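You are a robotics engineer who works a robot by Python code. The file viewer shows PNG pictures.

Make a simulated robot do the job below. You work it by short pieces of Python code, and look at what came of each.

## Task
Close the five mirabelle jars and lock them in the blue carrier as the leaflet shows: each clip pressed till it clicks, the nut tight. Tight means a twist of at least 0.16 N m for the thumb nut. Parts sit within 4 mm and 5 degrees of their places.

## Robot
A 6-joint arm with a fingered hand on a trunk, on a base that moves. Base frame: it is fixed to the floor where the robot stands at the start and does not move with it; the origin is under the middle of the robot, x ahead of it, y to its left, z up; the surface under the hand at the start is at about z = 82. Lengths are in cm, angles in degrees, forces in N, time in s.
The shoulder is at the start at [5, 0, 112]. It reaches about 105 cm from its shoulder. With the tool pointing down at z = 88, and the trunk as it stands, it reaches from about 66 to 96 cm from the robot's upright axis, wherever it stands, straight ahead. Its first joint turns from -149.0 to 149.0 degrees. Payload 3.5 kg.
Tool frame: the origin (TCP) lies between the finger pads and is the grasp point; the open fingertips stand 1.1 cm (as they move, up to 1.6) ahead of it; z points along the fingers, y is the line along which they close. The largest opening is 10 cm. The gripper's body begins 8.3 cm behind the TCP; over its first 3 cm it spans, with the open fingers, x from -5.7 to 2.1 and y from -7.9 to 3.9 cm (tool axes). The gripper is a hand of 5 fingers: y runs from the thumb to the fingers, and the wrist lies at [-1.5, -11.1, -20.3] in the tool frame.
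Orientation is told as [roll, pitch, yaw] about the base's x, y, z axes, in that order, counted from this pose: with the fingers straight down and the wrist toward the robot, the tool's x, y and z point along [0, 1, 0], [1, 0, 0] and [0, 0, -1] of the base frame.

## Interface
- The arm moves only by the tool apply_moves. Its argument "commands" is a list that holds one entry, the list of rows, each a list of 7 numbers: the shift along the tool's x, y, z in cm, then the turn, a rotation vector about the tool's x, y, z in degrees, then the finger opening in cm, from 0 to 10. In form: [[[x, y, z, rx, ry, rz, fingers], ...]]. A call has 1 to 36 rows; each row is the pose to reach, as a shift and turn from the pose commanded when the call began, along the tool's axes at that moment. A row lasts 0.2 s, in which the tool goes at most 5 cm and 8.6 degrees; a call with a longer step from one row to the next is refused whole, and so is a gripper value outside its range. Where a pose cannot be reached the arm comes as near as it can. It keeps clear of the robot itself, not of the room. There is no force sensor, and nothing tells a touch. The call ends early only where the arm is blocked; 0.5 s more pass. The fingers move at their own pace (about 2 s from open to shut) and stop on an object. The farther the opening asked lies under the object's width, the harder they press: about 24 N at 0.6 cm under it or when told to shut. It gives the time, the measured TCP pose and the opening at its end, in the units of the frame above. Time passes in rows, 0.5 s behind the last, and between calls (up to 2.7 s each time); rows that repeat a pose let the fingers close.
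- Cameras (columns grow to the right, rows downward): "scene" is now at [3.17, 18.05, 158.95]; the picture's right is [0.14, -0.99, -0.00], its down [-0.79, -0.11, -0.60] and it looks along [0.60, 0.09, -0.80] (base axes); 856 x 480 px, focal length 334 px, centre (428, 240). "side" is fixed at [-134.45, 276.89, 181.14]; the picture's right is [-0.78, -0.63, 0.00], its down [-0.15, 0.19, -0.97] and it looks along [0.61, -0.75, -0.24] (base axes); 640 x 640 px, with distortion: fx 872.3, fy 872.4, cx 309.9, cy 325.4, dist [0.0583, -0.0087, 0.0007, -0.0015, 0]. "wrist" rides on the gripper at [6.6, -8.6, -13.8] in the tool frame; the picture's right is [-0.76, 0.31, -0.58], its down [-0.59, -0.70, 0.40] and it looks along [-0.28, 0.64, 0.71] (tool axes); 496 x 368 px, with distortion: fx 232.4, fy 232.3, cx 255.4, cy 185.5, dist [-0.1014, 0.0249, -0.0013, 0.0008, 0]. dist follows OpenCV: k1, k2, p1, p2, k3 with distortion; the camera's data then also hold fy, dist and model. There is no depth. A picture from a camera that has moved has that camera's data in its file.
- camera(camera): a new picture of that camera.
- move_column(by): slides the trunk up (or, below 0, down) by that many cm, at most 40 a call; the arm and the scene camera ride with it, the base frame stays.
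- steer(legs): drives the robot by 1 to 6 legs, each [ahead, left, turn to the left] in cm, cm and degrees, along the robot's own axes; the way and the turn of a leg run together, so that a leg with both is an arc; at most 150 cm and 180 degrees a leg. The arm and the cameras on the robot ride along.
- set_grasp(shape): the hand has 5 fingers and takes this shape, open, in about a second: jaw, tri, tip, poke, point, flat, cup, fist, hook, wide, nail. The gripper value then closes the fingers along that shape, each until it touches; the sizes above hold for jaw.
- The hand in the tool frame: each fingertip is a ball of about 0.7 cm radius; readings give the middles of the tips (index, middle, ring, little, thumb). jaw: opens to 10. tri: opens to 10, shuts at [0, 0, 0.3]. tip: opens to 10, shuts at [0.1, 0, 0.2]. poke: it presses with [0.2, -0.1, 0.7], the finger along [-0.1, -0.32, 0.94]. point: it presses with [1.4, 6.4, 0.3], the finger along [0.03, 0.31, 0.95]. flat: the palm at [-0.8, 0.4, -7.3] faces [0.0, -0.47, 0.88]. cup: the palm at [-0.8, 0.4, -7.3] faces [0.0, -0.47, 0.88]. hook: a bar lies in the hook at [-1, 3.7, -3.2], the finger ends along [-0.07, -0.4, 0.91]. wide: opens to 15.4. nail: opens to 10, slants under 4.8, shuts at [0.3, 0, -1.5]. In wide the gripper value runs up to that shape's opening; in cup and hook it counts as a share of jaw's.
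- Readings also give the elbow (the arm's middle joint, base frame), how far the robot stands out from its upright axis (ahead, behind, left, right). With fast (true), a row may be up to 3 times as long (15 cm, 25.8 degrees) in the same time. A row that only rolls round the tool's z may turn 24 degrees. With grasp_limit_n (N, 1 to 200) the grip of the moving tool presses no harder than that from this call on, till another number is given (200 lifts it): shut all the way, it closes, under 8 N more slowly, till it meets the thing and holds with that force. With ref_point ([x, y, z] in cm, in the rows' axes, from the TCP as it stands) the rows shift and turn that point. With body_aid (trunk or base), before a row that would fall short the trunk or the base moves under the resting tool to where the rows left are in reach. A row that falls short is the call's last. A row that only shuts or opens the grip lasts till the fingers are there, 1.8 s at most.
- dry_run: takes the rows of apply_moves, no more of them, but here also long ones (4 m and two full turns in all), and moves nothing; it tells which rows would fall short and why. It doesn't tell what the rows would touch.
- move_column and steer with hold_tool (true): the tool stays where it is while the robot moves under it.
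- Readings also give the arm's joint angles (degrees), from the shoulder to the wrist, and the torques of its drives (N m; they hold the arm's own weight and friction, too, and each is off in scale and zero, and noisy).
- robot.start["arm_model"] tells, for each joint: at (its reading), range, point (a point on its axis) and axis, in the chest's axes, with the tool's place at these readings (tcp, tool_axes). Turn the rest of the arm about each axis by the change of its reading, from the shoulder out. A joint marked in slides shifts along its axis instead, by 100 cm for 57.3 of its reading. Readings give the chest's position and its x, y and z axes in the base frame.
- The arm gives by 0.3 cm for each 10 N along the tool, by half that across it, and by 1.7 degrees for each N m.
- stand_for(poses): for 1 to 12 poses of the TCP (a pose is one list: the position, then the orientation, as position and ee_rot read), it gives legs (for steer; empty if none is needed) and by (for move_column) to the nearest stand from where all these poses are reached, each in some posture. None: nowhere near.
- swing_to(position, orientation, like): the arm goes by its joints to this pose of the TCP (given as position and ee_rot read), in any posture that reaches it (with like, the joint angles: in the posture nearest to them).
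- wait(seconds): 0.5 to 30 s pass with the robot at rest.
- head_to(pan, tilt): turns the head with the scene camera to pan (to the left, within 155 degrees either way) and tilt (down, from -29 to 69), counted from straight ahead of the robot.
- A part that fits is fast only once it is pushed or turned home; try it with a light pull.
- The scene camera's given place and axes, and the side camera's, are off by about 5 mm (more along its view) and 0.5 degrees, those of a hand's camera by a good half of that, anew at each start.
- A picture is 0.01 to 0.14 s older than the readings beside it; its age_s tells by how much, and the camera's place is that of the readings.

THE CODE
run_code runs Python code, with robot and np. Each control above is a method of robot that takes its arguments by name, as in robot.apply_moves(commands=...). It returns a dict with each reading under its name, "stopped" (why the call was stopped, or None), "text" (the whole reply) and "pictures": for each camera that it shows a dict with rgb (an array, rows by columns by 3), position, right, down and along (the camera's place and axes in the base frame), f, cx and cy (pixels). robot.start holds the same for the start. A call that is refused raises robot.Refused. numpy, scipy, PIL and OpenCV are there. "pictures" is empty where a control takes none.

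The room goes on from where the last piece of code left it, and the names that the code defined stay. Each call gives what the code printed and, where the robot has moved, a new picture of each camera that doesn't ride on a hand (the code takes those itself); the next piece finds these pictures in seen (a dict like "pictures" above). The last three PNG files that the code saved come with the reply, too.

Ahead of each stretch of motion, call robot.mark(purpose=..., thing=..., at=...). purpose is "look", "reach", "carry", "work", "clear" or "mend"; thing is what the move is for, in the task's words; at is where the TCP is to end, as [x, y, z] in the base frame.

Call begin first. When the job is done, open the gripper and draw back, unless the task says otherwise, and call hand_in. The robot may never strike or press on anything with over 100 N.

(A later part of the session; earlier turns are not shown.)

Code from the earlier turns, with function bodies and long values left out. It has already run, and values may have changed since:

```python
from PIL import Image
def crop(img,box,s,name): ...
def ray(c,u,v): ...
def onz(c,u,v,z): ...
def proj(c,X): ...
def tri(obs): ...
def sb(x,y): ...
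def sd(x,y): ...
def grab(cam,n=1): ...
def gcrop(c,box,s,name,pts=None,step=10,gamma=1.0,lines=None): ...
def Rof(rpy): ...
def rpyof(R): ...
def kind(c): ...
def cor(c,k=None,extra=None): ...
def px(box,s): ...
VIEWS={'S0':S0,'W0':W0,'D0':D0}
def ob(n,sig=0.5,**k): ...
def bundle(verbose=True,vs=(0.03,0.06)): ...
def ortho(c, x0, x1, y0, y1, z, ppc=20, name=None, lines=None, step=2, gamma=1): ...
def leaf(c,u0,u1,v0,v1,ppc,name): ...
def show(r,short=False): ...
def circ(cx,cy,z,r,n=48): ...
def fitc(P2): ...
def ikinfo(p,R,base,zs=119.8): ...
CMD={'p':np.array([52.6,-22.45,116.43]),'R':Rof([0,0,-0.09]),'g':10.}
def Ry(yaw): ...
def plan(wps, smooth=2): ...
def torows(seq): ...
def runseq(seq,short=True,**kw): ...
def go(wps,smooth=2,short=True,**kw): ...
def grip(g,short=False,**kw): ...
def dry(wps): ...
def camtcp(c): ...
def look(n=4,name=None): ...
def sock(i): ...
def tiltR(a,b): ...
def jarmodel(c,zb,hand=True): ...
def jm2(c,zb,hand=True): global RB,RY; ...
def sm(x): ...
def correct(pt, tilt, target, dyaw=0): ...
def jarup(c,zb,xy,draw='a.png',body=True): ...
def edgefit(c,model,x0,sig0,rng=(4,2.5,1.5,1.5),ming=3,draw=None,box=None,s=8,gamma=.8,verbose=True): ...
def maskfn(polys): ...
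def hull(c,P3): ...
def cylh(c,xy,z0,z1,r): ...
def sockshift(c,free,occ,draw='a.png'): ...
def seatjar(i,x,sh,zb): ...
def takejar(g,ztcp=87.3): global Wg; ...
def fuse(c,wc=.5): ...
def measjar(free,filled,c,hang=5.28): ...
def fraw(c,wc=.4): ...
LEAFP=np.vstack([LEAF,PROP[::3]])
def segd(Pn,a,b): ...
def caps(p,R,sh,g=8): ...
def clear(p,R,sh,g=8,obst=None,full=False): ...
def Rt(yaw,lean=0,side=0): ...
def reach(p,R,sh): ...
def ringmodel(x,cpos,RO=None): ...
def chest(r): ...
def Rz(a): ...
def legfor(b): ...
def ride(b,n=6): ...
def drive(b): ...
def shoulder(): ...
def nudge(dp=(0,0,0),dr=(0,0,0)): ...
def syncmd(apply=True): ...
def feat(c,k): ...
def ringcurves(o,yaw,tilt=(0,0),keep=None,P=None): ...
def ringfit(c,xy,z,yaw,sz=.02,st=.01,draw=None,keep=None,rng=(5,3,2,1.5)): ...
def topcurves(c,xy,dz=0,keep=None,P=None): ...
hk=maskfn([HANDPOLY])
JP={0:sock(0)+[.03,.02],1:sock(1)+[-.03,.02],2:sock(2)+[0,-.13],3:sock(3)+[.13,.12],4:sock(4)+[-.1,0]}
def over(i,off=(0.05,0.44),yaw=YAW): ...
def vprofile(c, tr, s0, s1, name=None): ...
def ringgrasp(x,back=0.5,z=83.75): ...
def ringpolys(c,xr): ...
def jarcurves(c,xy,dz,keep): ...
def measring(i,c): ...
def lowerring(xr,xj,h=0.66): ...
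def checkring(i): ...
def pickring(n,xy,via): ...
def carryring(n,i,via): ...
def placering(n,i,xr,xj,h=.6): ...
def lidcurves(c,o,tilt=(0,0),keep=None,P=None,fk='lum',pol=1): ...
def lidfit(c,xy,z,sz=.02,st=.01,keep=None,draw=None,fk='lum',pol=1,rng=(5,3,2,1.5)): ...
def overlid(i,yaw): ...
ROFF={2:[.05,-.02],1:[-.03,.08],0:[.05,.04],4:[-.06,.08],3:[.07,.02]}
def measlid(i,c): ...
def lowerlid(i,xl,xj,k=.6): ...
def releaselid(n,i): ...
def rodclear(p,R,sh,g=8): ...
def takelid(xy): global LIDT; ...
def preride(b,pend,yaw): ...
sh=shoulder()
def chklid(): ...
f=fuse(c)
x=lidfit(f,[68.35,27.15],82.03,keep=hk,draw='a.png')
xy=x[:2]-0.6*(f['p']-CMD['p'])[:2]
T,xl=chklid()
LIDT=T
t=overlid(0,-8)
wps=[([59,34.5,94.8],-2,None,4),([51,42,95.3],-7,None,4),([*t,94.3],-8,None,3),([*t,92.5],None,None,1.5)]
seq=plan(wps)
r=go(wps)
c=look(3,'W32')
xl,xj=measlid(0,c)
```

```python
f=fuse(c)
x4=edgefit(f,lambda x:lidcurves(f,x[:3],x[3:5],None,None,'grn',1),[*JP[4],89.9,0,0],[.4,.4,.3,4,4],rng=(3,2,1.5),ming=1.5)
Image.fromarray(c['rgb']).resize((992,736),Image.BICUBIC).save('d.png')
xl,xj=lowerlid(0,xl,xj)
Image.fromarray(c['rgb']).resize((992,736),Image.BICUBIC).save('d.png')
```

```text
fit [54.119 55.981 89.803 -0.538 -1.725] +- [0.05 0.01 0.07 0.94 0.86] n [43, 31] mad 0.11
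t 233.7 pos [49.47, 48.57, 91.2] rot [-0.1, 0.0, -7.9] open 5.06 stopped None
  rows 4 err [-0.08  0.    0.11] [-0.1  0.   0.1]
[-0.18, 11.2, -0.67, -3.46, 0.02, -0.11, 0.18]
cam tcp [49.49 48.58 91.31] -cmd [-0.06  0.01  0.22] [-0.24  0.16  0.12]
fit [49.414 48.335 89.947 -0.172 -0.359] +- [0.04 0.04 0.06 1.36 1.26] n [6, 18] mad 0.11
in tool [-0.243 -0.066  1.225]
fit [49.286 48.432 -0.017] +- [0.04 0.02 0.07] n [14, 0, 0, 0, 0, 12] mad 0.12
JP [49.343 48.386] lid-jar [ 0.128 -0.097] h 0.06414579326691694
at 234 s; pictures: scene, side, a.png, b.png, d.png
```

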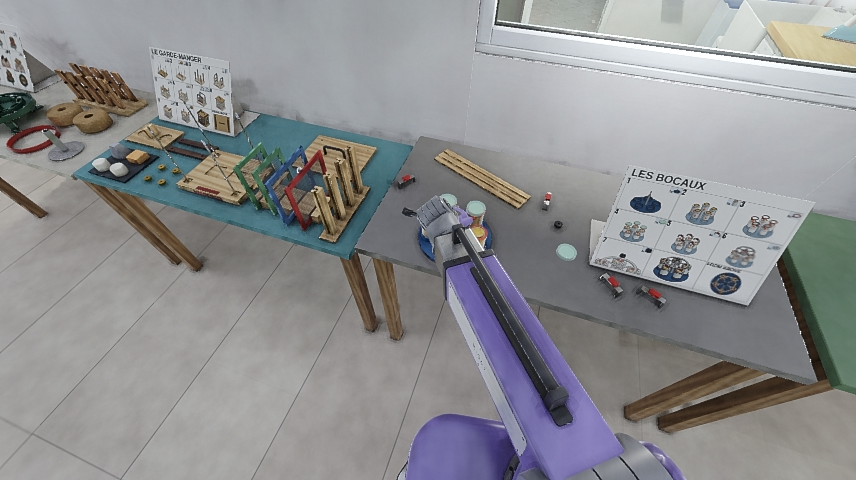

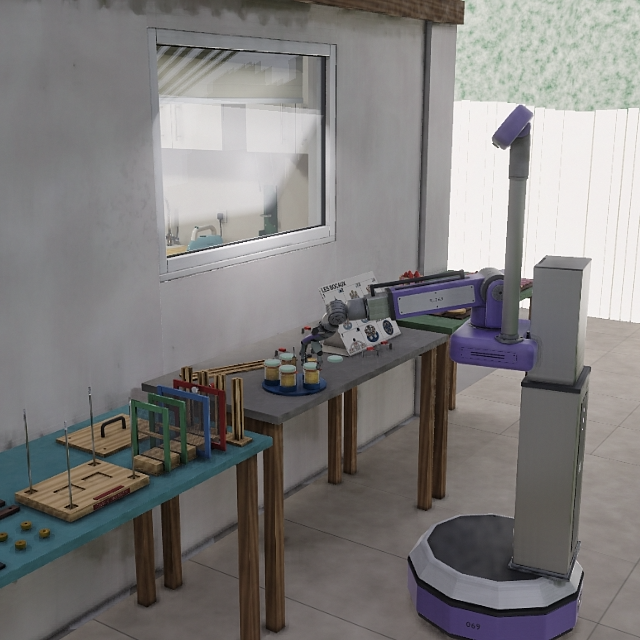

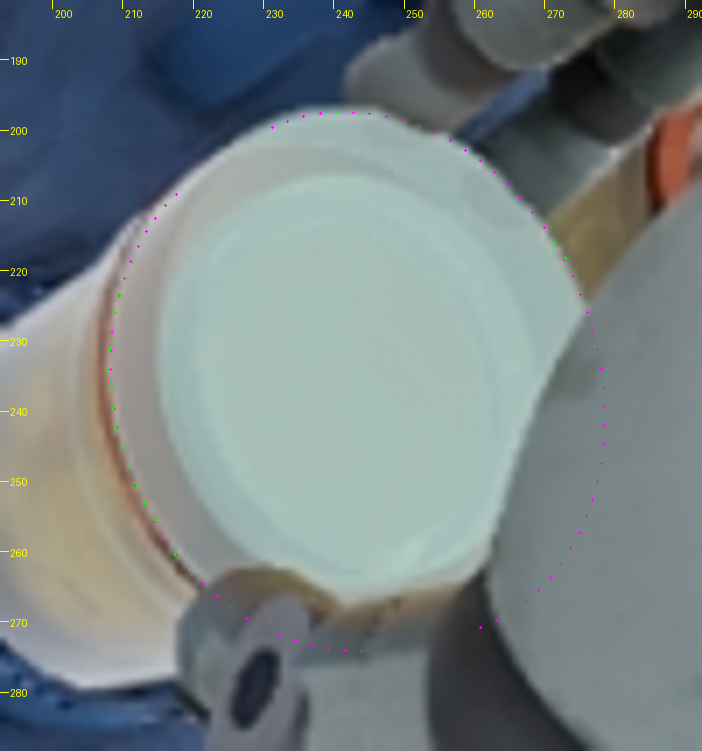

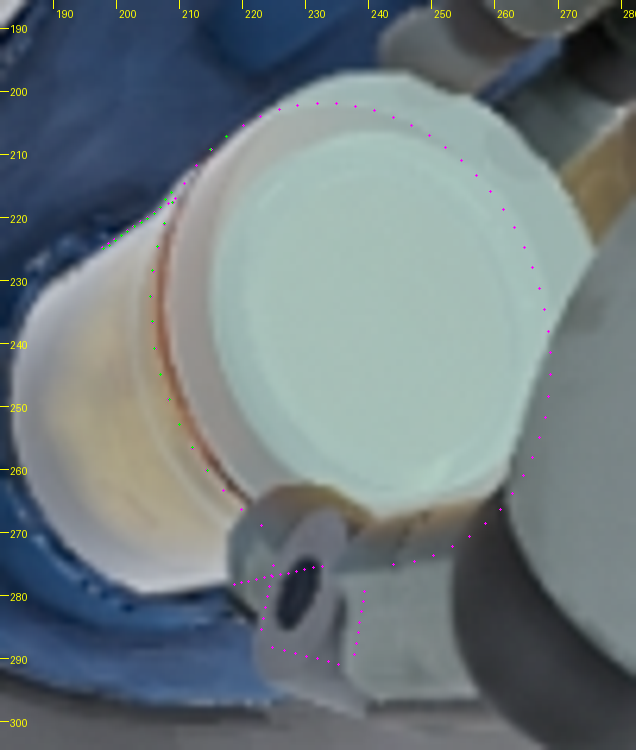

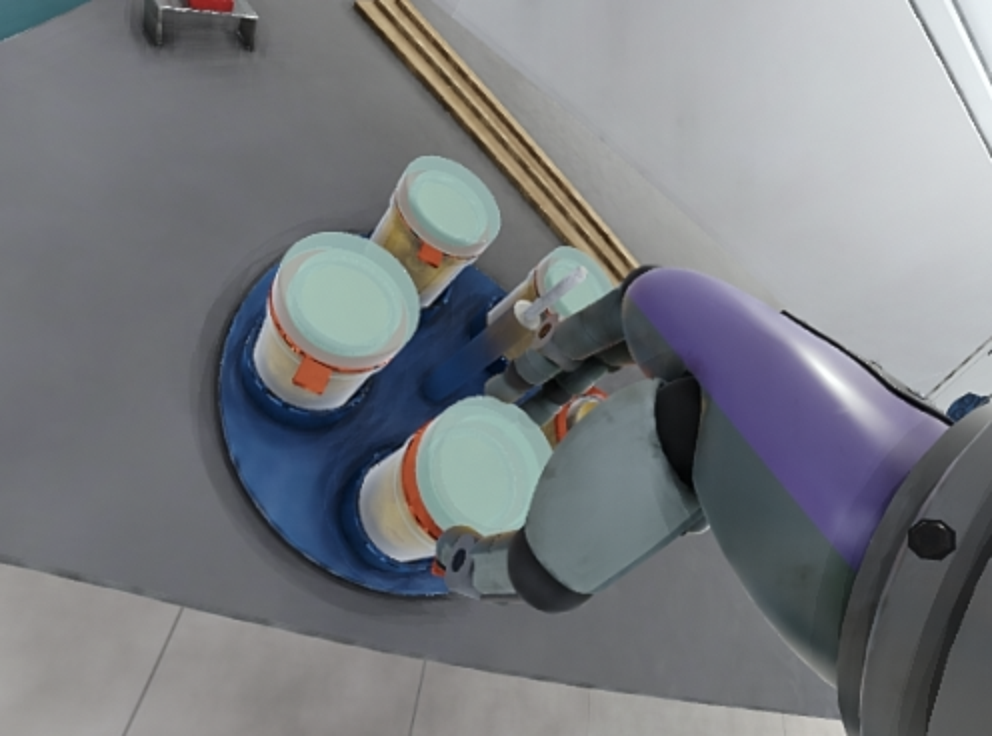

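```python
c,xl=releaselid(3,0)
for y in (20,10,0,-10,-20,-30,-45):
    p=np.array([64.35,14.95,83.25]); o=clear(p,Ry(y),sh,8,full=True); print(y,{k:round(v,1) for k,v in o.items() if v<5},np.round(reach(p,Ry(y),sh),1))
```

```text
t 235.5 pos [49.62, 48.67, 91.07] rot [-0.1, 0.1, -7.9] open 7.19 stopped None
  rows 1 err [ 0.07  0.1  -0.02] [-0.1  0.1  0.1]
t 236.5 pos [49.58, 48.58, 93.96] rot [-0.1, 0.1, -7.9] open 7.19 stopped None
  rows 3 err [0.03 0.01 0.17] [-0.1  0.1  0.1]
cam tcp [49.5  48.66 93.86] -cmd [-0.05  0.09  0.07] [-0.24  0.27  0.08]
fit [49.299 48.394 89.963  0.677  0.143] +- [0.07 0.06 0.14 1.41 1.4 ] n [31, 22] mad 0.1
JP [49.343 48.386]
20 {'palm': np.float64(1.7), 'thumb': np.float64(4.6), 'curl': np.float64(1.8)} [58.2 41.5]
10 {'palm': np.float64(1.5), 'curl': np.float64(1.8)} [57.4 37.9]
0 {'palm': np.float64(1.5), 'curl': np.float64(1.6)} [57.  36.5]
-10 {'palm': np.float64(1.5), 'fing': np.float64(4.3), 'curl': np.float64(1.3)} [56.9 37.7]
-20 {'palm': np.float64(1.6), 'fing': np.float64(3.5), 'curl': np.float64(1.2)} [57.2 41.1]
-30 {'palm': np.float64(1.7), 'fing': np.float64(2.7), 'curl': np.float64(1.5)} [57.9 46.2]
-45 {'palm': np.float64(2.1), 'fing': np.float64(1.7), 'curl': np.float64(2.3)} [59.6 55.6]
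at 237 s; pictures: scene, side, a.png
```

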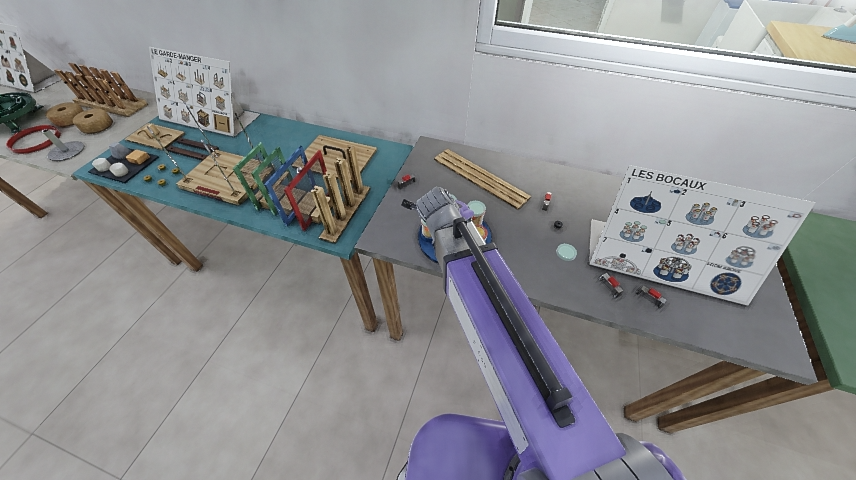

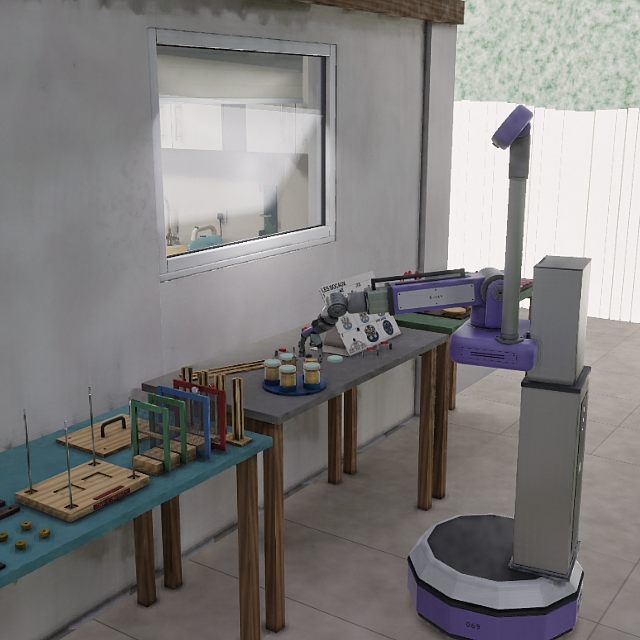

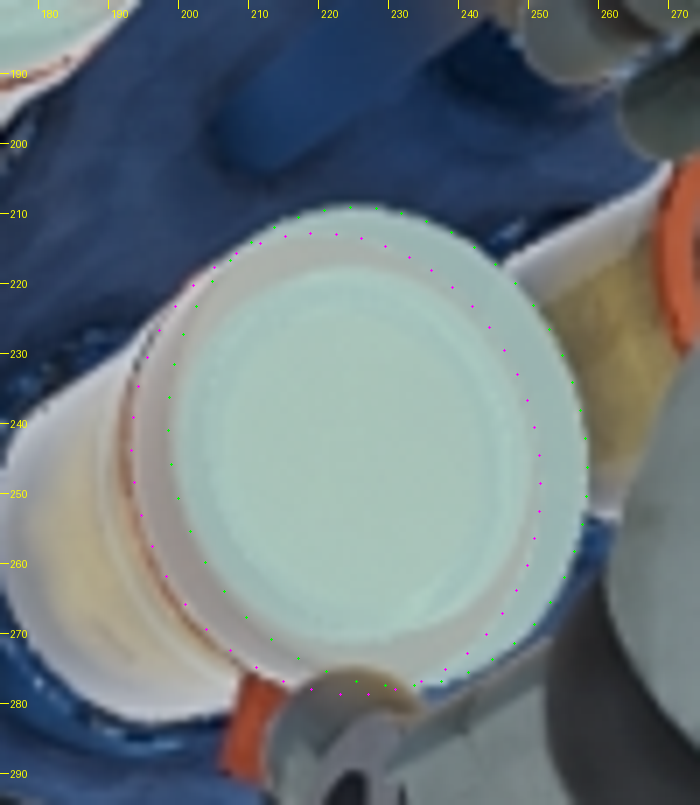

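```python
wps=[([49.5,43,94.6],-5,8,3),([55,30,94],5,None,4.5),([63,18,88.5],14,None,4),([64.35,15.1,86],15,None,2)]
seq=plan(wps); print([(clear(p,R,sh,8)[0],rodclear(p,R,sh,8)[0],round(reach(p,R,sh)[0],1)) for p,R,g in seq])
assert min(reach(p,R,sh)[0] for p,R,g in seq)>48.4
robot.mark(purpose='reach',thing='fifth lid',at=[64.35,14.95,83.25])
r=go(wps)
c=look(4,'W33'); f=fuse(c); x=lidfit(f,[64.35,14.95],82.03,keep=hk,draw='a.png')
im=gcrop(c,(0,0,496,368),2,'b.png',step=0,lines=[proj(f,LEAFP[(LEAFP[:,1]>6)&(LEAFP[:,2]<95)])])
```

```text
[(np.float64(38.5), np.float64(0.9), np.float64(52.5)), (np.float64(36.6), np.float64(2.4), np.float64(51.0)), (np.float64(33.6), np.float64(5.0), np.float64(49.2)), (np.float64(29.7), np.float64(8.3), np.float64(48.1)), (np.float64(25.3), np.float64(12.1), np.float64(47.6)), (np.float64(21.1), np.float64(15.9), np.float64(48.0)), (np.float64(17.1), np.float64(18.8), np.float64(49.1)), (np.float64(13.1), np.float64(20.3), np.float64(50.8)), (np.float64(9.3), np.float64(22.4), np.float64(52.8)), (np.float64(6.1), np.float64(24.5), np.float64(54.7)), (np.float64(3.8), np.float64(26.1), np.float64(56.1)), (np.float64(2.6), np.float64(27.0), np.float64(56.8)), (np.float64(2.2), np.float64(27.3), np.float64(57.1))]
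Traceback (most recent call last):
  File "code103", line 4, in <module>
    assert min(reach(p,R,sh)[0] for p,R,g in seq)>48.4
           ^^^^^^^^^^^^^^^^^^^^^^^^^^^^^^^^^^^^^^^^^^^
AssertionError
at 237 s; pictures: none, as the robot has not moved
```

```python
wps=[([50.5,43,94.6],-8,8,3),([59,31,94],3,None,4.5),([63.3,18,88.5],14,None,4),([64.35,15.1,86],15,None,2)]
seq=plan(wps); print([(clear(p,R,sh,8)[0],rodclear(p,R,sh,8)[0],round(reach(p,R,sh)[0],1)) for p,R,g in seq])
assert min(reach(p,R,sh)[0] for p,R,g in seq)>48.4 and min(rodclear(p,R,sh,8)[0] for p,R,g in seq)>.7
robot.mark(purpose='reach',thing='fifth lid',at=[64.35,14.95,83.25])
r=go(wps)
c=look(4,'W33'); f=fuse(c); x=lidfit(f,[64.35,14.95],82.03,keep=hk,draw='a.png')
im=gcrop(c,(0,0,496,368),2,'b.png',step=0,lines=[proj(f,LEAFP[(LEAFP[:,1]>6)&(LEAFP[:,2]<95)])])
```

```text
[(np.float64(38.4), np.float64(0.8), np.float64(52.7)), (np.float64(36.5), np.float64(2.1), np.float64(51.6)), (np.float64(33.3), np.float64(4.7), np.float64(50.6)), (np.float64(29.4), np.float64(7.9), np.float64(50.2)), (np.float64(25.1), np.float64(11.7), np.float64(50.7)), (np.float64(20.9), np.float64(14.8), np.float64(51.4)), (np.float64(16.9), np.float64(16.5), np.float64(52.1)), (np.float64(13.1), np.float64(18.8), np.float64(52.9)), (np.float64(9.2), np.float64(21.6), np.float64(53.9)), (np.float64(6.0), np.float64(24.2), np.float64(55.1)), (np.float64(3.8), np.float64(26.0), np.float64(56.2)), (np.float64(2.6), np.float64(26.9), np.float64(56.8)), (np.float64(2.2), np.float64(27.3), np.float64(57.1))]
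t 240.2 pos [64.34, 15.17, 85.97] rot [-0.1, 0.0, 14.9] open 7.97 stopped None
  rows 13 err [-0.01  0.07 -0.03] [-0.1 -0.  -0.1]
cam tcp [64.4  15.01 86.12] -cmd [ 0.05 -0.09  0.12] [ 0.01 -0.02 -0.07]
fit [64.454 14.984 82.032 -0.    -0.   ] +- [0.02 0.01 0.02 0.01 0.01] n [38, 28] mad 0.09
at 240 s; pictures: scene, side, a.png, b.png
```

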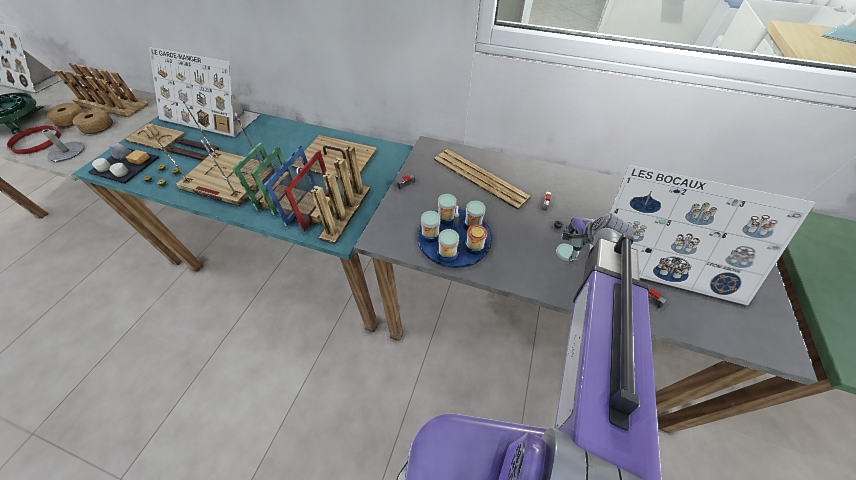

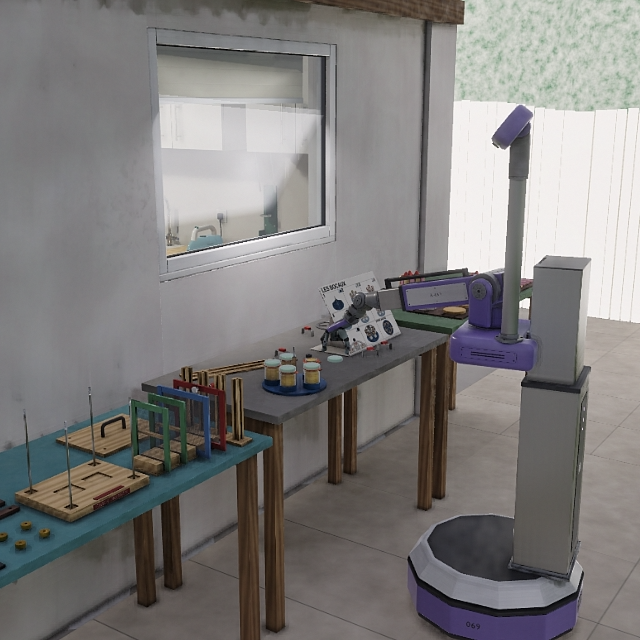

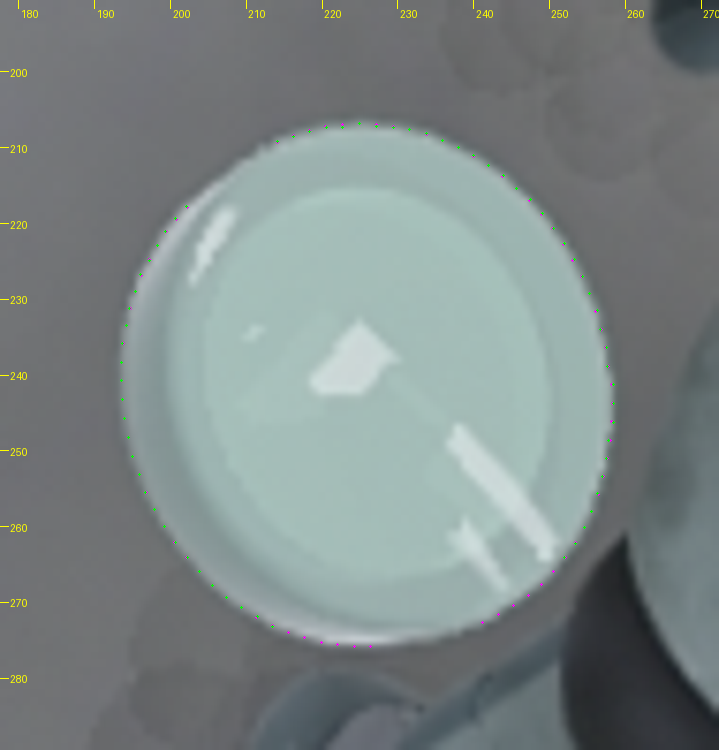

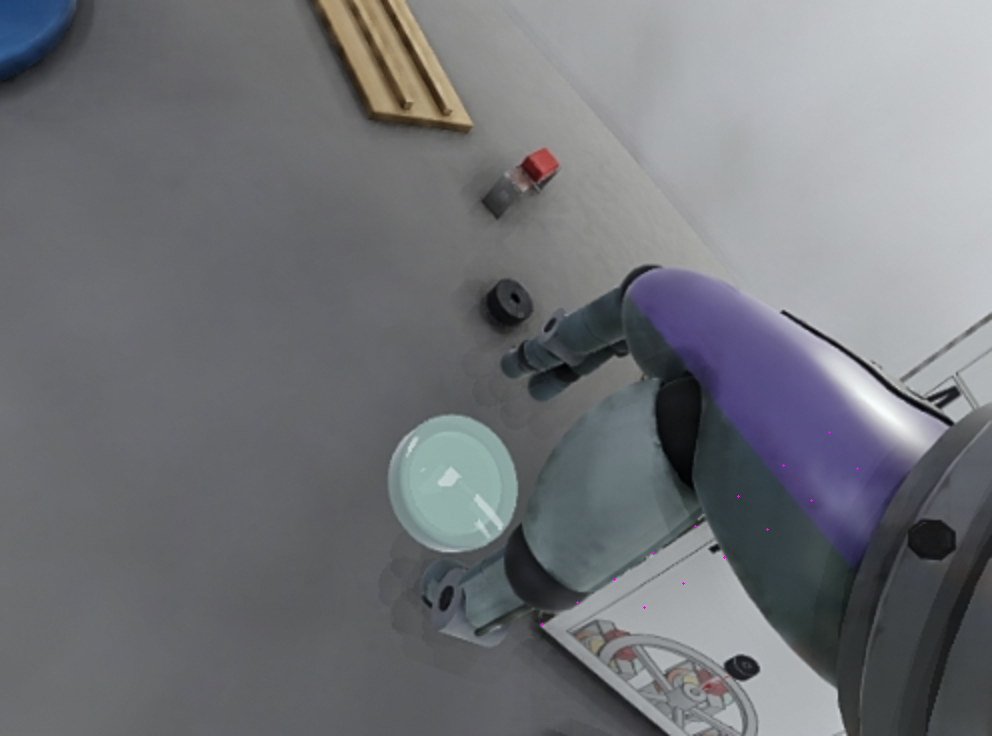

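```python
xy=x[:2]-0.6*(f['p']-CMD['p'])[:2]
takelid(xy)
robot.mark(purpose='carry',thing='fifth lid',at=[*JP[1],91.2])
r=go([([*xy,85.3],None,None,1.0),([63.3,19,89.5],12,None,3.0)],smooth=1)
T,xl=chklid()
assert np.linalg.norm(T-LIDT)<.3 and np.abs(xl[3:]).max()<3 and r['opening']>4.7
LIDT=T; t=overlid(1,0)
wps=[([59,30,94.6],6,None,4.3),([*(t+[.8,-2.5]),94.8],1,None,4),([*t,94.0],0,None,2.5),([*t,92.5],None,None,1.5)]
seq=plan(wps); print([(rodclear(p,R,sh,5)[0],round(reach(p,R,sh)[0],1)) for p,R,g in seq])
assert min(rodclear(p,R,sh,5)[0] for p,R,g in seq)>1 and min(reach(p,R,sh)[0] for p,R,g in seq)>48.6
r=go(wps); print(r['joint torques'])
c=look(3,'W34'); xl,xj=measlid(1,c)
```

```text
t 241.3 pos [64.52, 14.95, 83.2] rot [0.0, 0.0, 14.9] open 7.97 stopped None
  rows 4 err [ 0.07 -0.03 -0.05] [ 0.   0.  -0.1]
[-0.37, 13.35, -0.67, -7.61, 0.65, 0.51, 0.27]
t 243.1 pos [64.48, 14.95, 83.24] rot [-0.1, 0.0, 14.9] open 5.04 stopped None
 tips [[0.9, 3.14, 0.37], [-0.75, 3.12, 0.4], [-2.5, -1.72, -4.34], [-3.21, -1.66, -5.32], [-0.05, -3.59, 0.32]]
 q [17.7, 73.8, 0.0, 5.6, 17.1, -39.4, -27.8] tau [0.51, 13.63, -0.72, -6.56, 0.64, 0.44, 0.22]
 base [-6.15, 12.52, 14.9] chest [-6.19, 12.32, 119.78] 14.63
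  rows 1 err [ 0.03 -0.03 -0.01] [-0.1 -0.  -0.1]
cam tcp [64.41 15.01 83.46] -cmd [-0.04  0.03  0.21] [-0.04  0.07 -0.09]
fit [64.328 14.921 82.032 -0.    -0.   ] +- [0.02 0.01 0.02 0.01 0.01] n [12, 23] mad 0.09
lid in tool [-0.027 -0.131  1.263]
t 244.8 pos [63.13, 19.01, 89.52] rot [-0.2, 0.1, 11.7] open 4.8 stopped None
  rows 6 err [-0.17  0.01  0.02] [-0.2  0.1 -0.3]
cam tcp [63.09 18.98 89.6 ] -cmd [-0.21 -0.02  0.1 ] [-0.27  0.13 -0.28]
fit [63.037 18.905 88.267 -1.425 -0.789] +- [0.04 0.02 0.06 1.45 0.99] n [13, 23] mad 0.16
in tool [-0.052 -0.183  1.262]
[(np.float64(23.0), np.float64(54.6)), (np.float64(21.0), np.float64(53.6)), (np.float64(18.7), np.float64(52.4)), (np.float64(16.8), np.float64(51.7)), (np.float64(14.1), np.float64(51.5)), (np.float64(10.5), np.float64(51.8)), (np.float64(7.5), np.float64(52.3)), (np.float64(5.7), np.float64(52.8)), (np.float64(5.2), np.float64(53.0)), (np.float64(5.2), np.float64(53.0))]
t 248.0 pos [55.32, 41.66, 92.55] rot [-0.1, 0.0, -0.1] open 4.8 stopped None
  rows 10 err [0.05 0.09 0.05] [-0.1  0.  -0.1]
[0.11, 12.84, -0.71, -3.43, 0.05, 0.54, 0.22]
cam tcp [55.26 41.64 92.7 ] -cmd [-0.02  0.07  0.2 ] [-0.24  0.1  -0.08]
fit [55.067 41.549 91.311 -1.126 -1.741] +- [0.04 0.03 0.06 1.51 1.24] n [10, 23] mad 0.17
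in tool [-0.058 -0.215  1.249]
fit [55.083 41.565 -0.023] +- [0.02 0.02 0.06] n [19, 7, 0, 7, 3, 10] mad 0.16
JP [55.09  41.515] lid-jar [-0.017 -0.016] h 1.4338381092870236
at 248 s; pictures: scene, side, c.png, a.png, b.png
```

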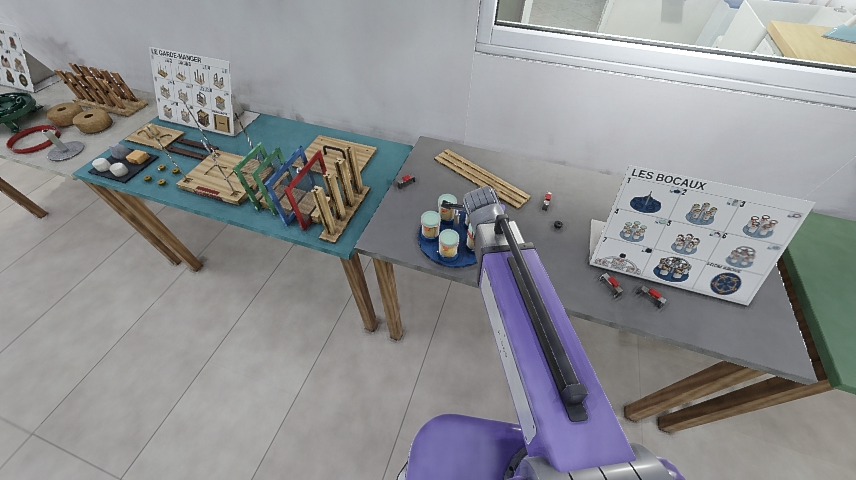

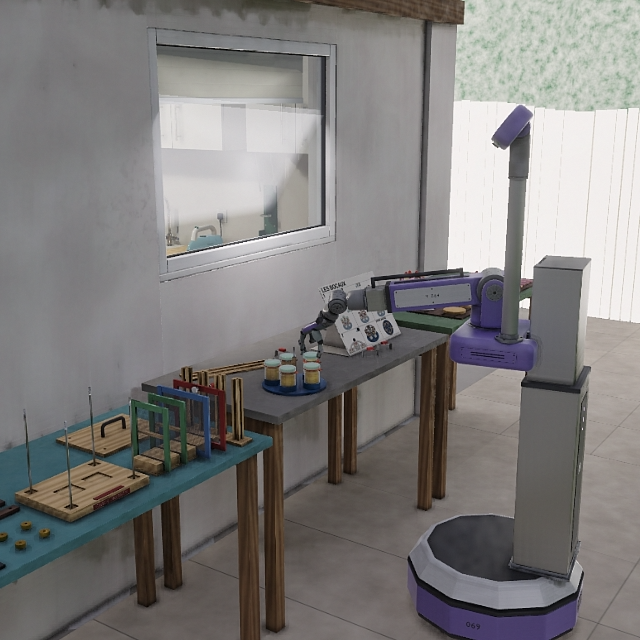

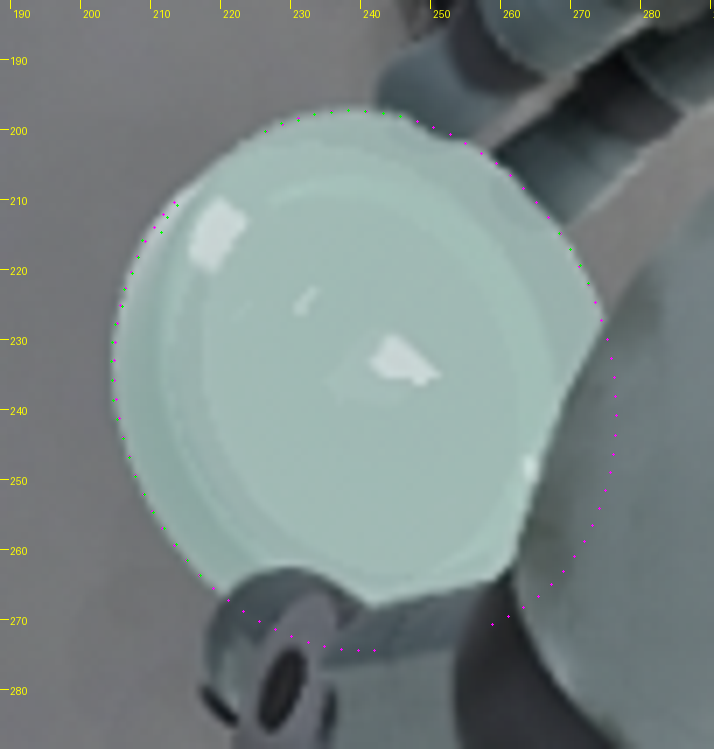

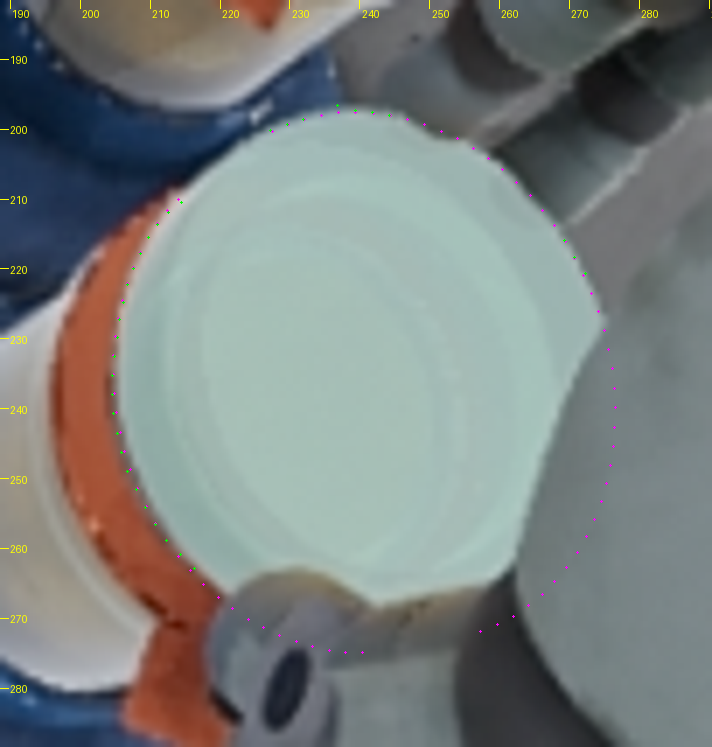

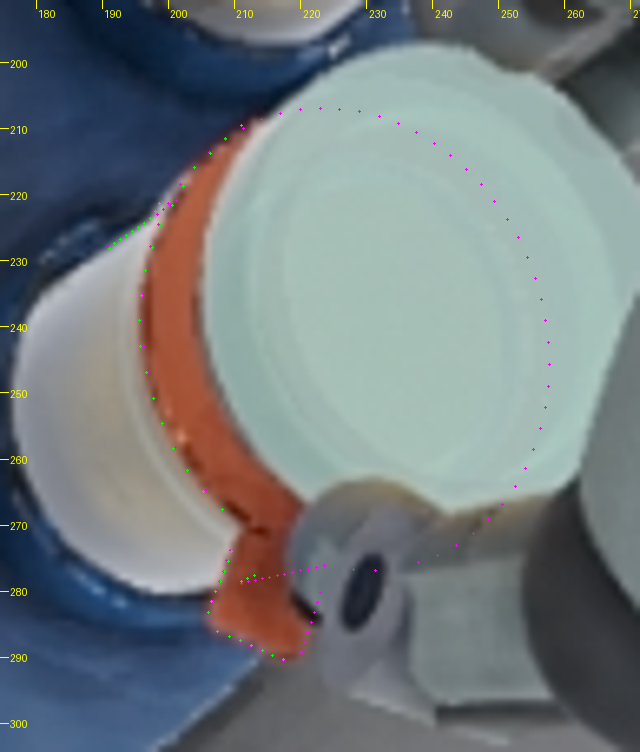

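```python
xl,xj=lowerlid(1,xl,xj,k=.9)
```

```text
t 249.1 pos [55.33, 41.57, 91.36] rot [-0.1, -0.1, -0.1] open 4.81 stopped None
  rows 4 err [ 0.04 -0.01  0.32] [-0.1 -0.1 -0.1]
[-0.45, 11.33, -1.06, -4.06, 0.11, 0.17, 0.29]
cam tcp [55.37 41.4  91.3 ] -cmd [ 0.08 -0.18  0.27] [-0.25  0.05 -0.13]
fit [55.175 41.437 89.921 -0.614  0.022] +- [0.04 0.03 0.06 1.37 1.14] n [12, 23] mad 0.1
in tool [-0.096 -0.145  1.265]
fit [55.068 41.538 -0.019] +- [0.04 0.02 0.06] n [17, 2, 0, 1, 0, 11] mad 0.19
JP [55.09  41.515] lid-jar [ 0.107 -0.1  ] h 0.0397992521041175
at 249 s; pictures: scene, side, a.png, b.png
```

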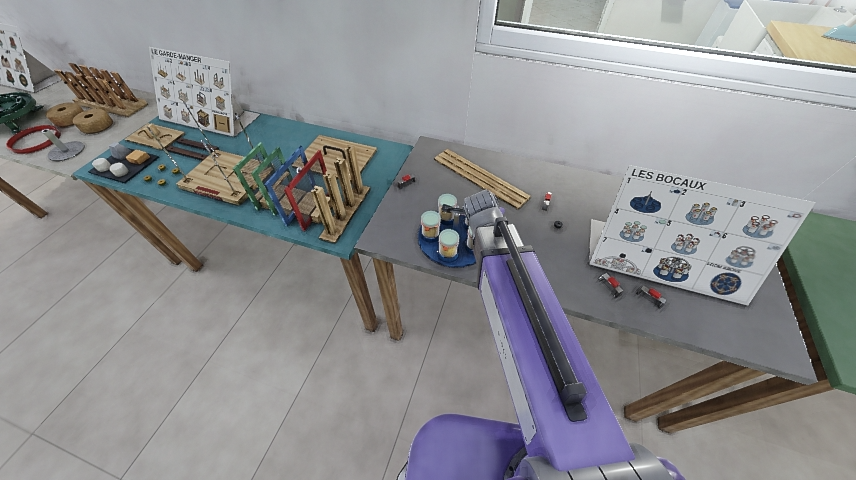

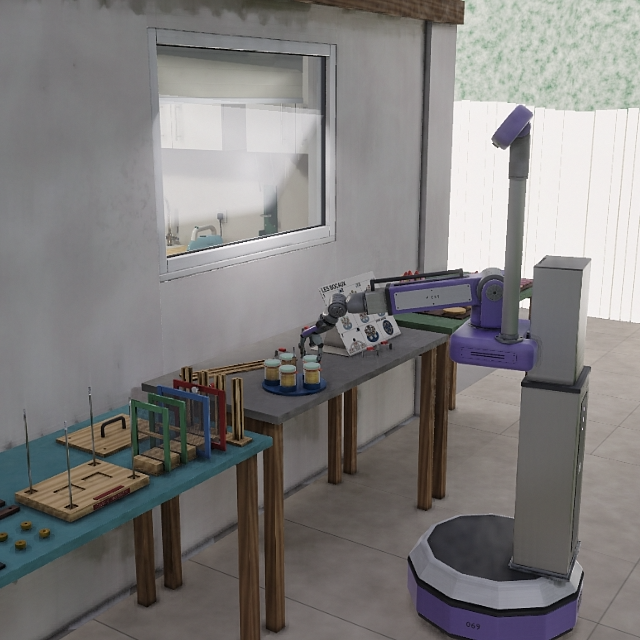

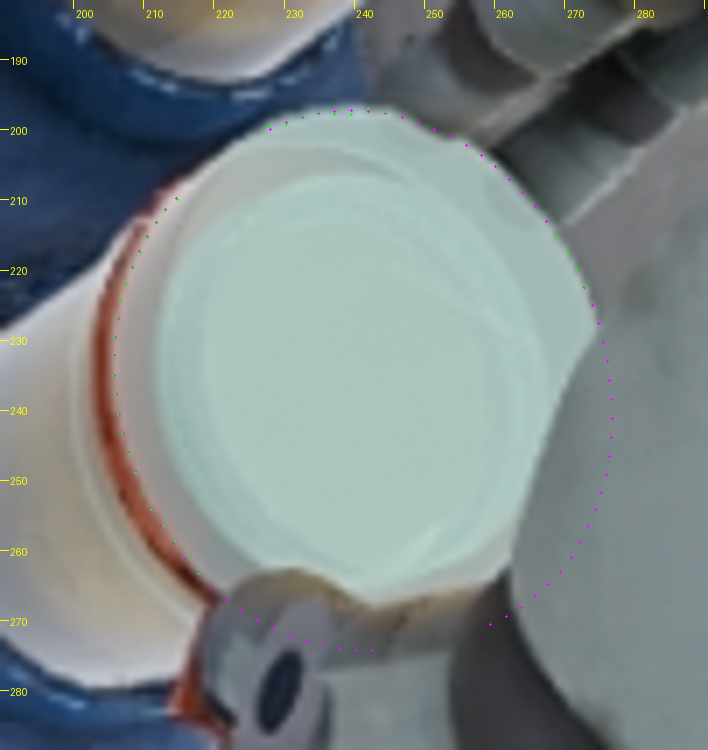

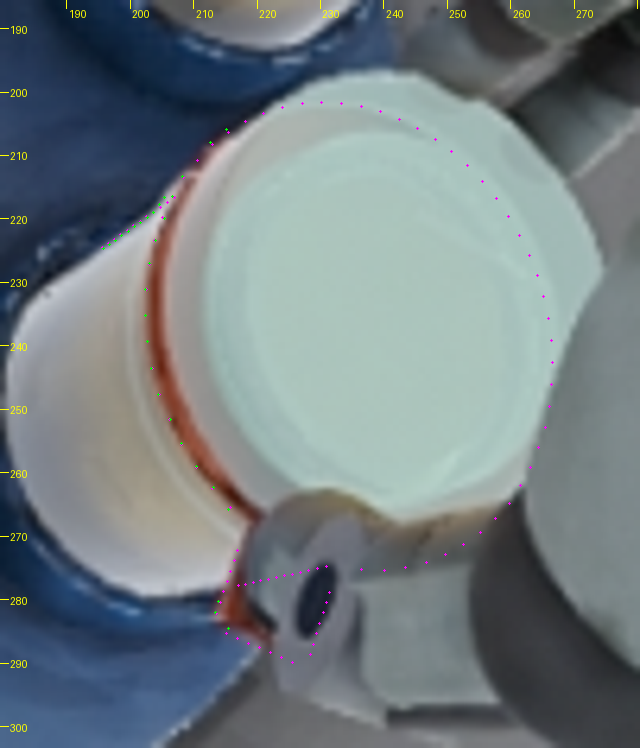

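```python
c,xl=releaselid(4,1)
VIEWS['L1']=c
Image.fromarray(c['rgb']).resize((992,736),Image.BICUBIC).save('b.png')
```

```text
t 250.8 pos [55.38, 41.53, 91.08] rot [-0.1, 0.0, -0.1] open 7.48 stopped None
  rows 1 err [ 0.09 -0.05  0.04] [-0.1  0.  -0.1]
t 251.8 pos [55.16, 41.63, 93.72] rot [-0.1, 0.0, -0.1] open 7.45 stopped None
  rows 3 err [-0.13  0.05 -0.02] [-0.1  0.  -0.1]
cam tcp [55.14 41.54 93.63] -cmd [-0.15 -0.04 -0.11] [-0.1  0.1 -0.1]
fit [55.095 41.46  89.92   0.776 -0.927] +- [0.06 0.05 0.12 1.43 1.23] n [32, 26] mad 0.11
JP [55.09  41.515]
at 252 s; pictures: scene, side, a.png, b.png
```

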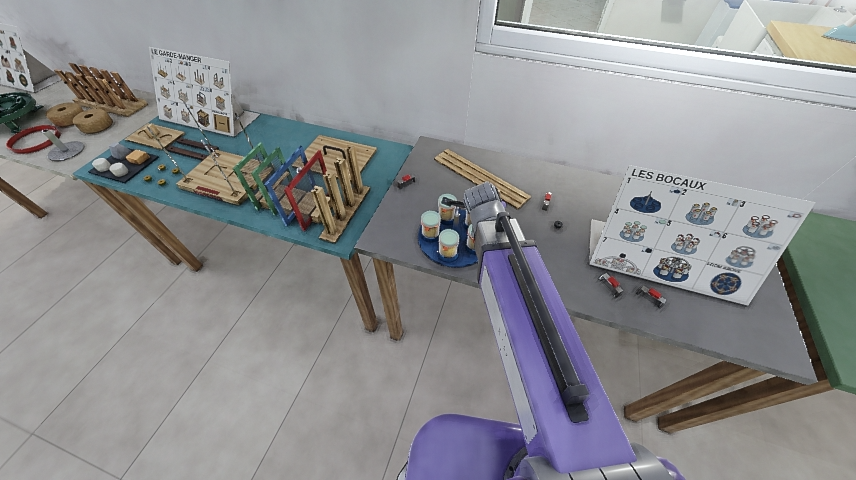

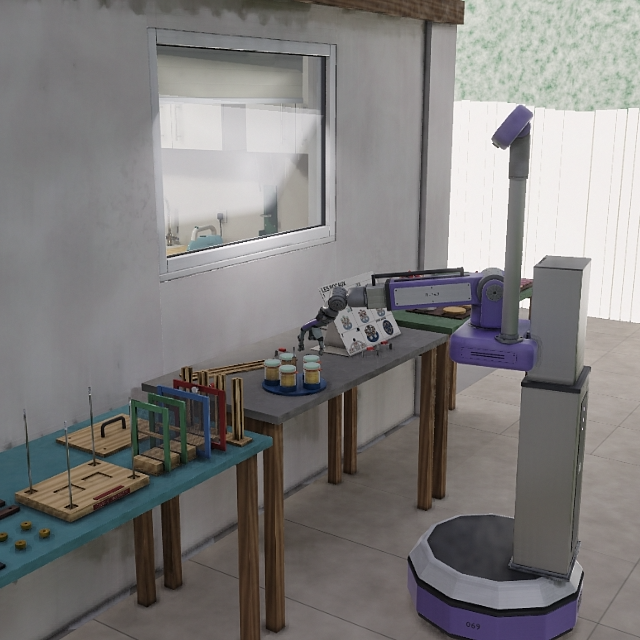

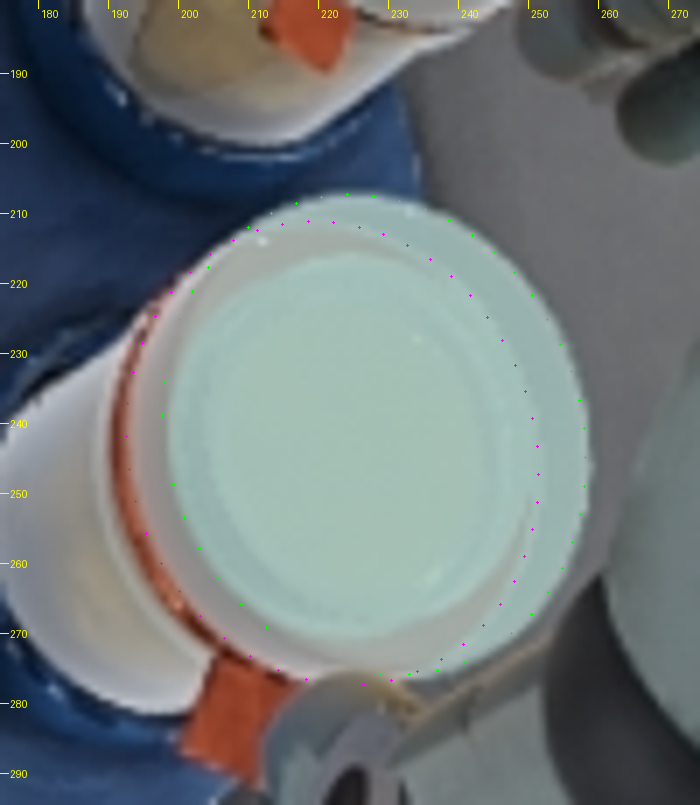

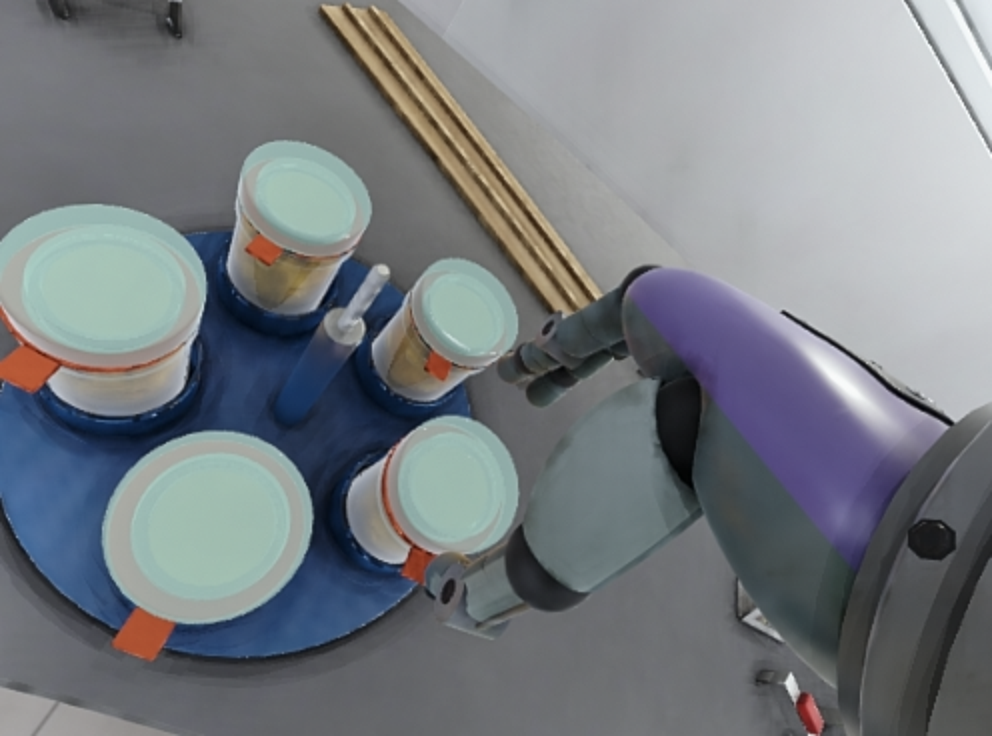

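```python
c=VIEWS['W30']; gcrop(c,(100,170,185,290),7,'a.png',gamma=.8)
c=VIEWS['W32']; gcrop(c,(60,0,140,35),11,'b.png',gamma=.7)
for k,c in VIEWS.items():
    if k[0] in 'WL' and 'dist' in c:
        out=[]
        for n,p in dict(C1=(73.2,73.7),C2=(83.3,24.85),C3=(56.9,1.7),C4=(57.5,-8.95),C5=(96.6,-8)).items():
            P=np.array([*p,84]); d=P-np.array(c['position'])
            if d@np.array(c['along'])/np.linalg.norm(d)>.55:
                uv=proj(c,P)[0]
                if 10<uv[0]<486 and 10<uv[1]<358: out.append((n,uv.round().tolist(),round(np.linalg.norm(d))))
        print(k,out)
```

```text
W0 [('C5', [119.0, 57.0], 60)]
W1 [('C2', [50.0, 35.0], 73), ('C3', [43.0, 180.0], 51), ('C4', [101.0, 213.0], 49), ('C5', [197.0, 103.0], 70)]
W2 []
W5 [('C1', [125.0, 30.0], 39), ('C2', [363.0, 266.0], 44), ('C5', [452.0, 330.0], 75)]
W6 [('C1', [125.0, 26.0], 39), ('C2', [362.0, 263.0], 44), ('C5', [452.0, 328.0], 74)]
W8 [('C2', [334.0, 149.0], 51), ('C3', [422.0, 272.0], 66), ('C4', [435.0, 266.0], 76), ('C5', [385.0, 140.0], 84)]
W9 [('C1', [251.0, 153.0], 34), ('C2', [428.0, 342.0], 62)]
W10 [('C1', [229.0, 83.0], 40), ('C2', [406.0, 280.0], 57), ('C5', [476.0, 340.0], 88)]
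W11 [('C2', [129.0, 23.0], 41), ('C3', [308.0, 185.0], 39), ('C4', [339.0, 178.0], 48), ('C5', [268.0, 33.0], 66)]
W12 [('C2', [221.0, 25.0], 52), ('C3', [343.0, 125.0], 62), ('C4', [356.0, 119.0], 72), ('C5', [282.0, 11.0], 84)]
W13 [('C2', [147.0, 43.0], 49), ('C3', [296.0, 126.0], 58), ('C4', [311.0, 114.0], 68)]
W14 [('C2', [201.0, 206.0], 33), ('C3', [323.0, 162.0], 59), ('C4', [319.0, 130.0], 66), ('C5', [182.0, 37.0], 55)]
W15 [('C3', [376.0, 293.0], 46), ('C4', [364.0, 233.0], 48), ('C5', [142.0, 158.0], 26)]
W16 [('C2', [315.0, 134.0], 48), ('C3', [403.0, 296.0], 54), ('C4', [427.0, 300.0], 64), ('C5', [389.0, 158.0], 79)]
W17 [('C2', [316.0, 253.0], 27), ('C5', [414.0, 216.0], 59)]
W19 [('C2', [322.0, 249.0], 27), ('C5', [418.0, 218.0], 59)]
W23 [('C5', [308.0, 209.0], 26)]
W30 [('C2', [148.0, 227.0], 17), ('C5', [386.0, 224.0], 42)]
L4 [('C1', [203.0, 84.0], 40), ('C2', [389.0, 257.0], 58), ('C5', [454.0, 300.0], 89)]
W31 [('C2', [298.0, 149.0], 30), ('C5', [420.0, 222.0], 58)]
W32 [('C2', [344.0, 150.0], 57), ('C3', [415.0, 298.0], 61), ('C4', [436.0, 308.0], 71), ('C5', [406.0, 177.0], 87)]
W33 [('C2', [265.0, 88.0], 33), ('C5', [406.0, 208.0], 53)]
W34 [('C2', [335.0, 170.0], 49), ('C3', [406.0, 358.0], 53), ('C5', [411.0, 209.0], 79)]
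L1 [('C2', [331.0, 172.0], 49), ('C3', [401.0, 356.0], 53), ('C5', [408.0, 210.0], 79)]
at 252 s; pictures: a.png, b.png
```

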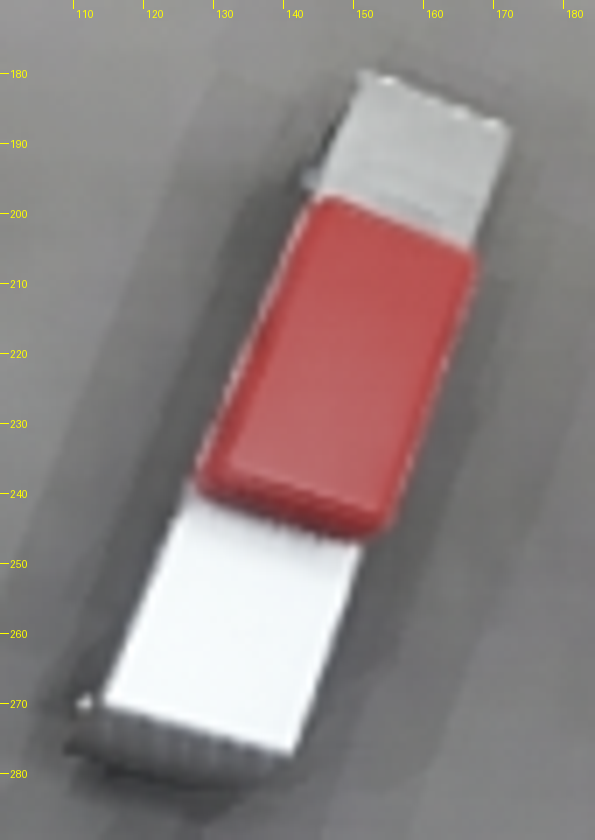

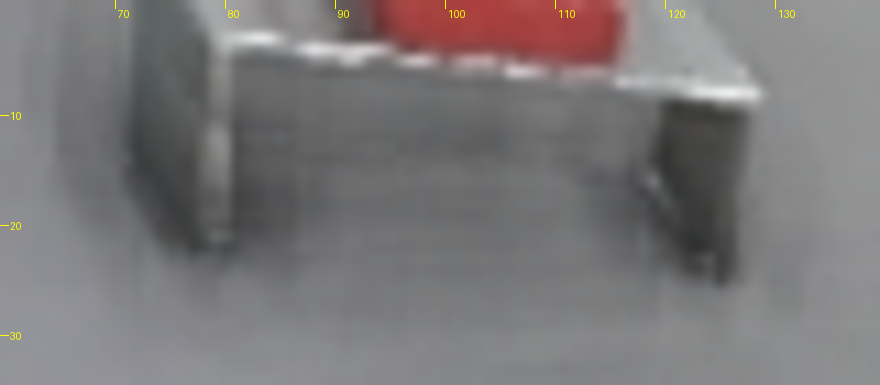

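```python
def crops(items,name,half=35,s=6,gamma=.75,ncol=3):
    ims=[]
    for k,P in items:
        c=VIEWS[k] if isinstance(k,str) else k
        uv=proj(cor(c) if 'dist' in c and 'p' not in c else c,P)[0]; d=np.linalg.norm(np.array(P)-c['position']); h=min(60,5.2*c['f']/d)
        im=gcrop(c,(uv[0]-h,uv[1]-h,uv[0]+h,uv[1]+h),420/(2*h),None,gamma=gamma); ims.append(im.resize((420,420)))
    W=Image.new('RGB',(420*ncol,420*((len(ims)+ncol-1)//ncol)))
    for i,im in enumerate(ims): W.paste(im,(420*(i%ncol),420*(i//ncol)))
    W.save(name)
crops([('W14',(83.3,24.85,83.7)),('W15',(96.6,-8,83.7)),('W23',(96.6,-8,83.7)),('W33',(83.3,24.85,83.7)),('W9',(73.2,73.7,83.7)),('W11',(56.9,1.7,83.7))],'a.png')
c=VIEWS['W11']; gcrop(c,(280,90,420,200),7,'b.png')
s=grab('scene',6); VIEWS['S6']=s; gcrop(s,(585,160,820,320),5,'c.png')
```

```text
at 252 s; pictures: a.png, b.png, c.png
```

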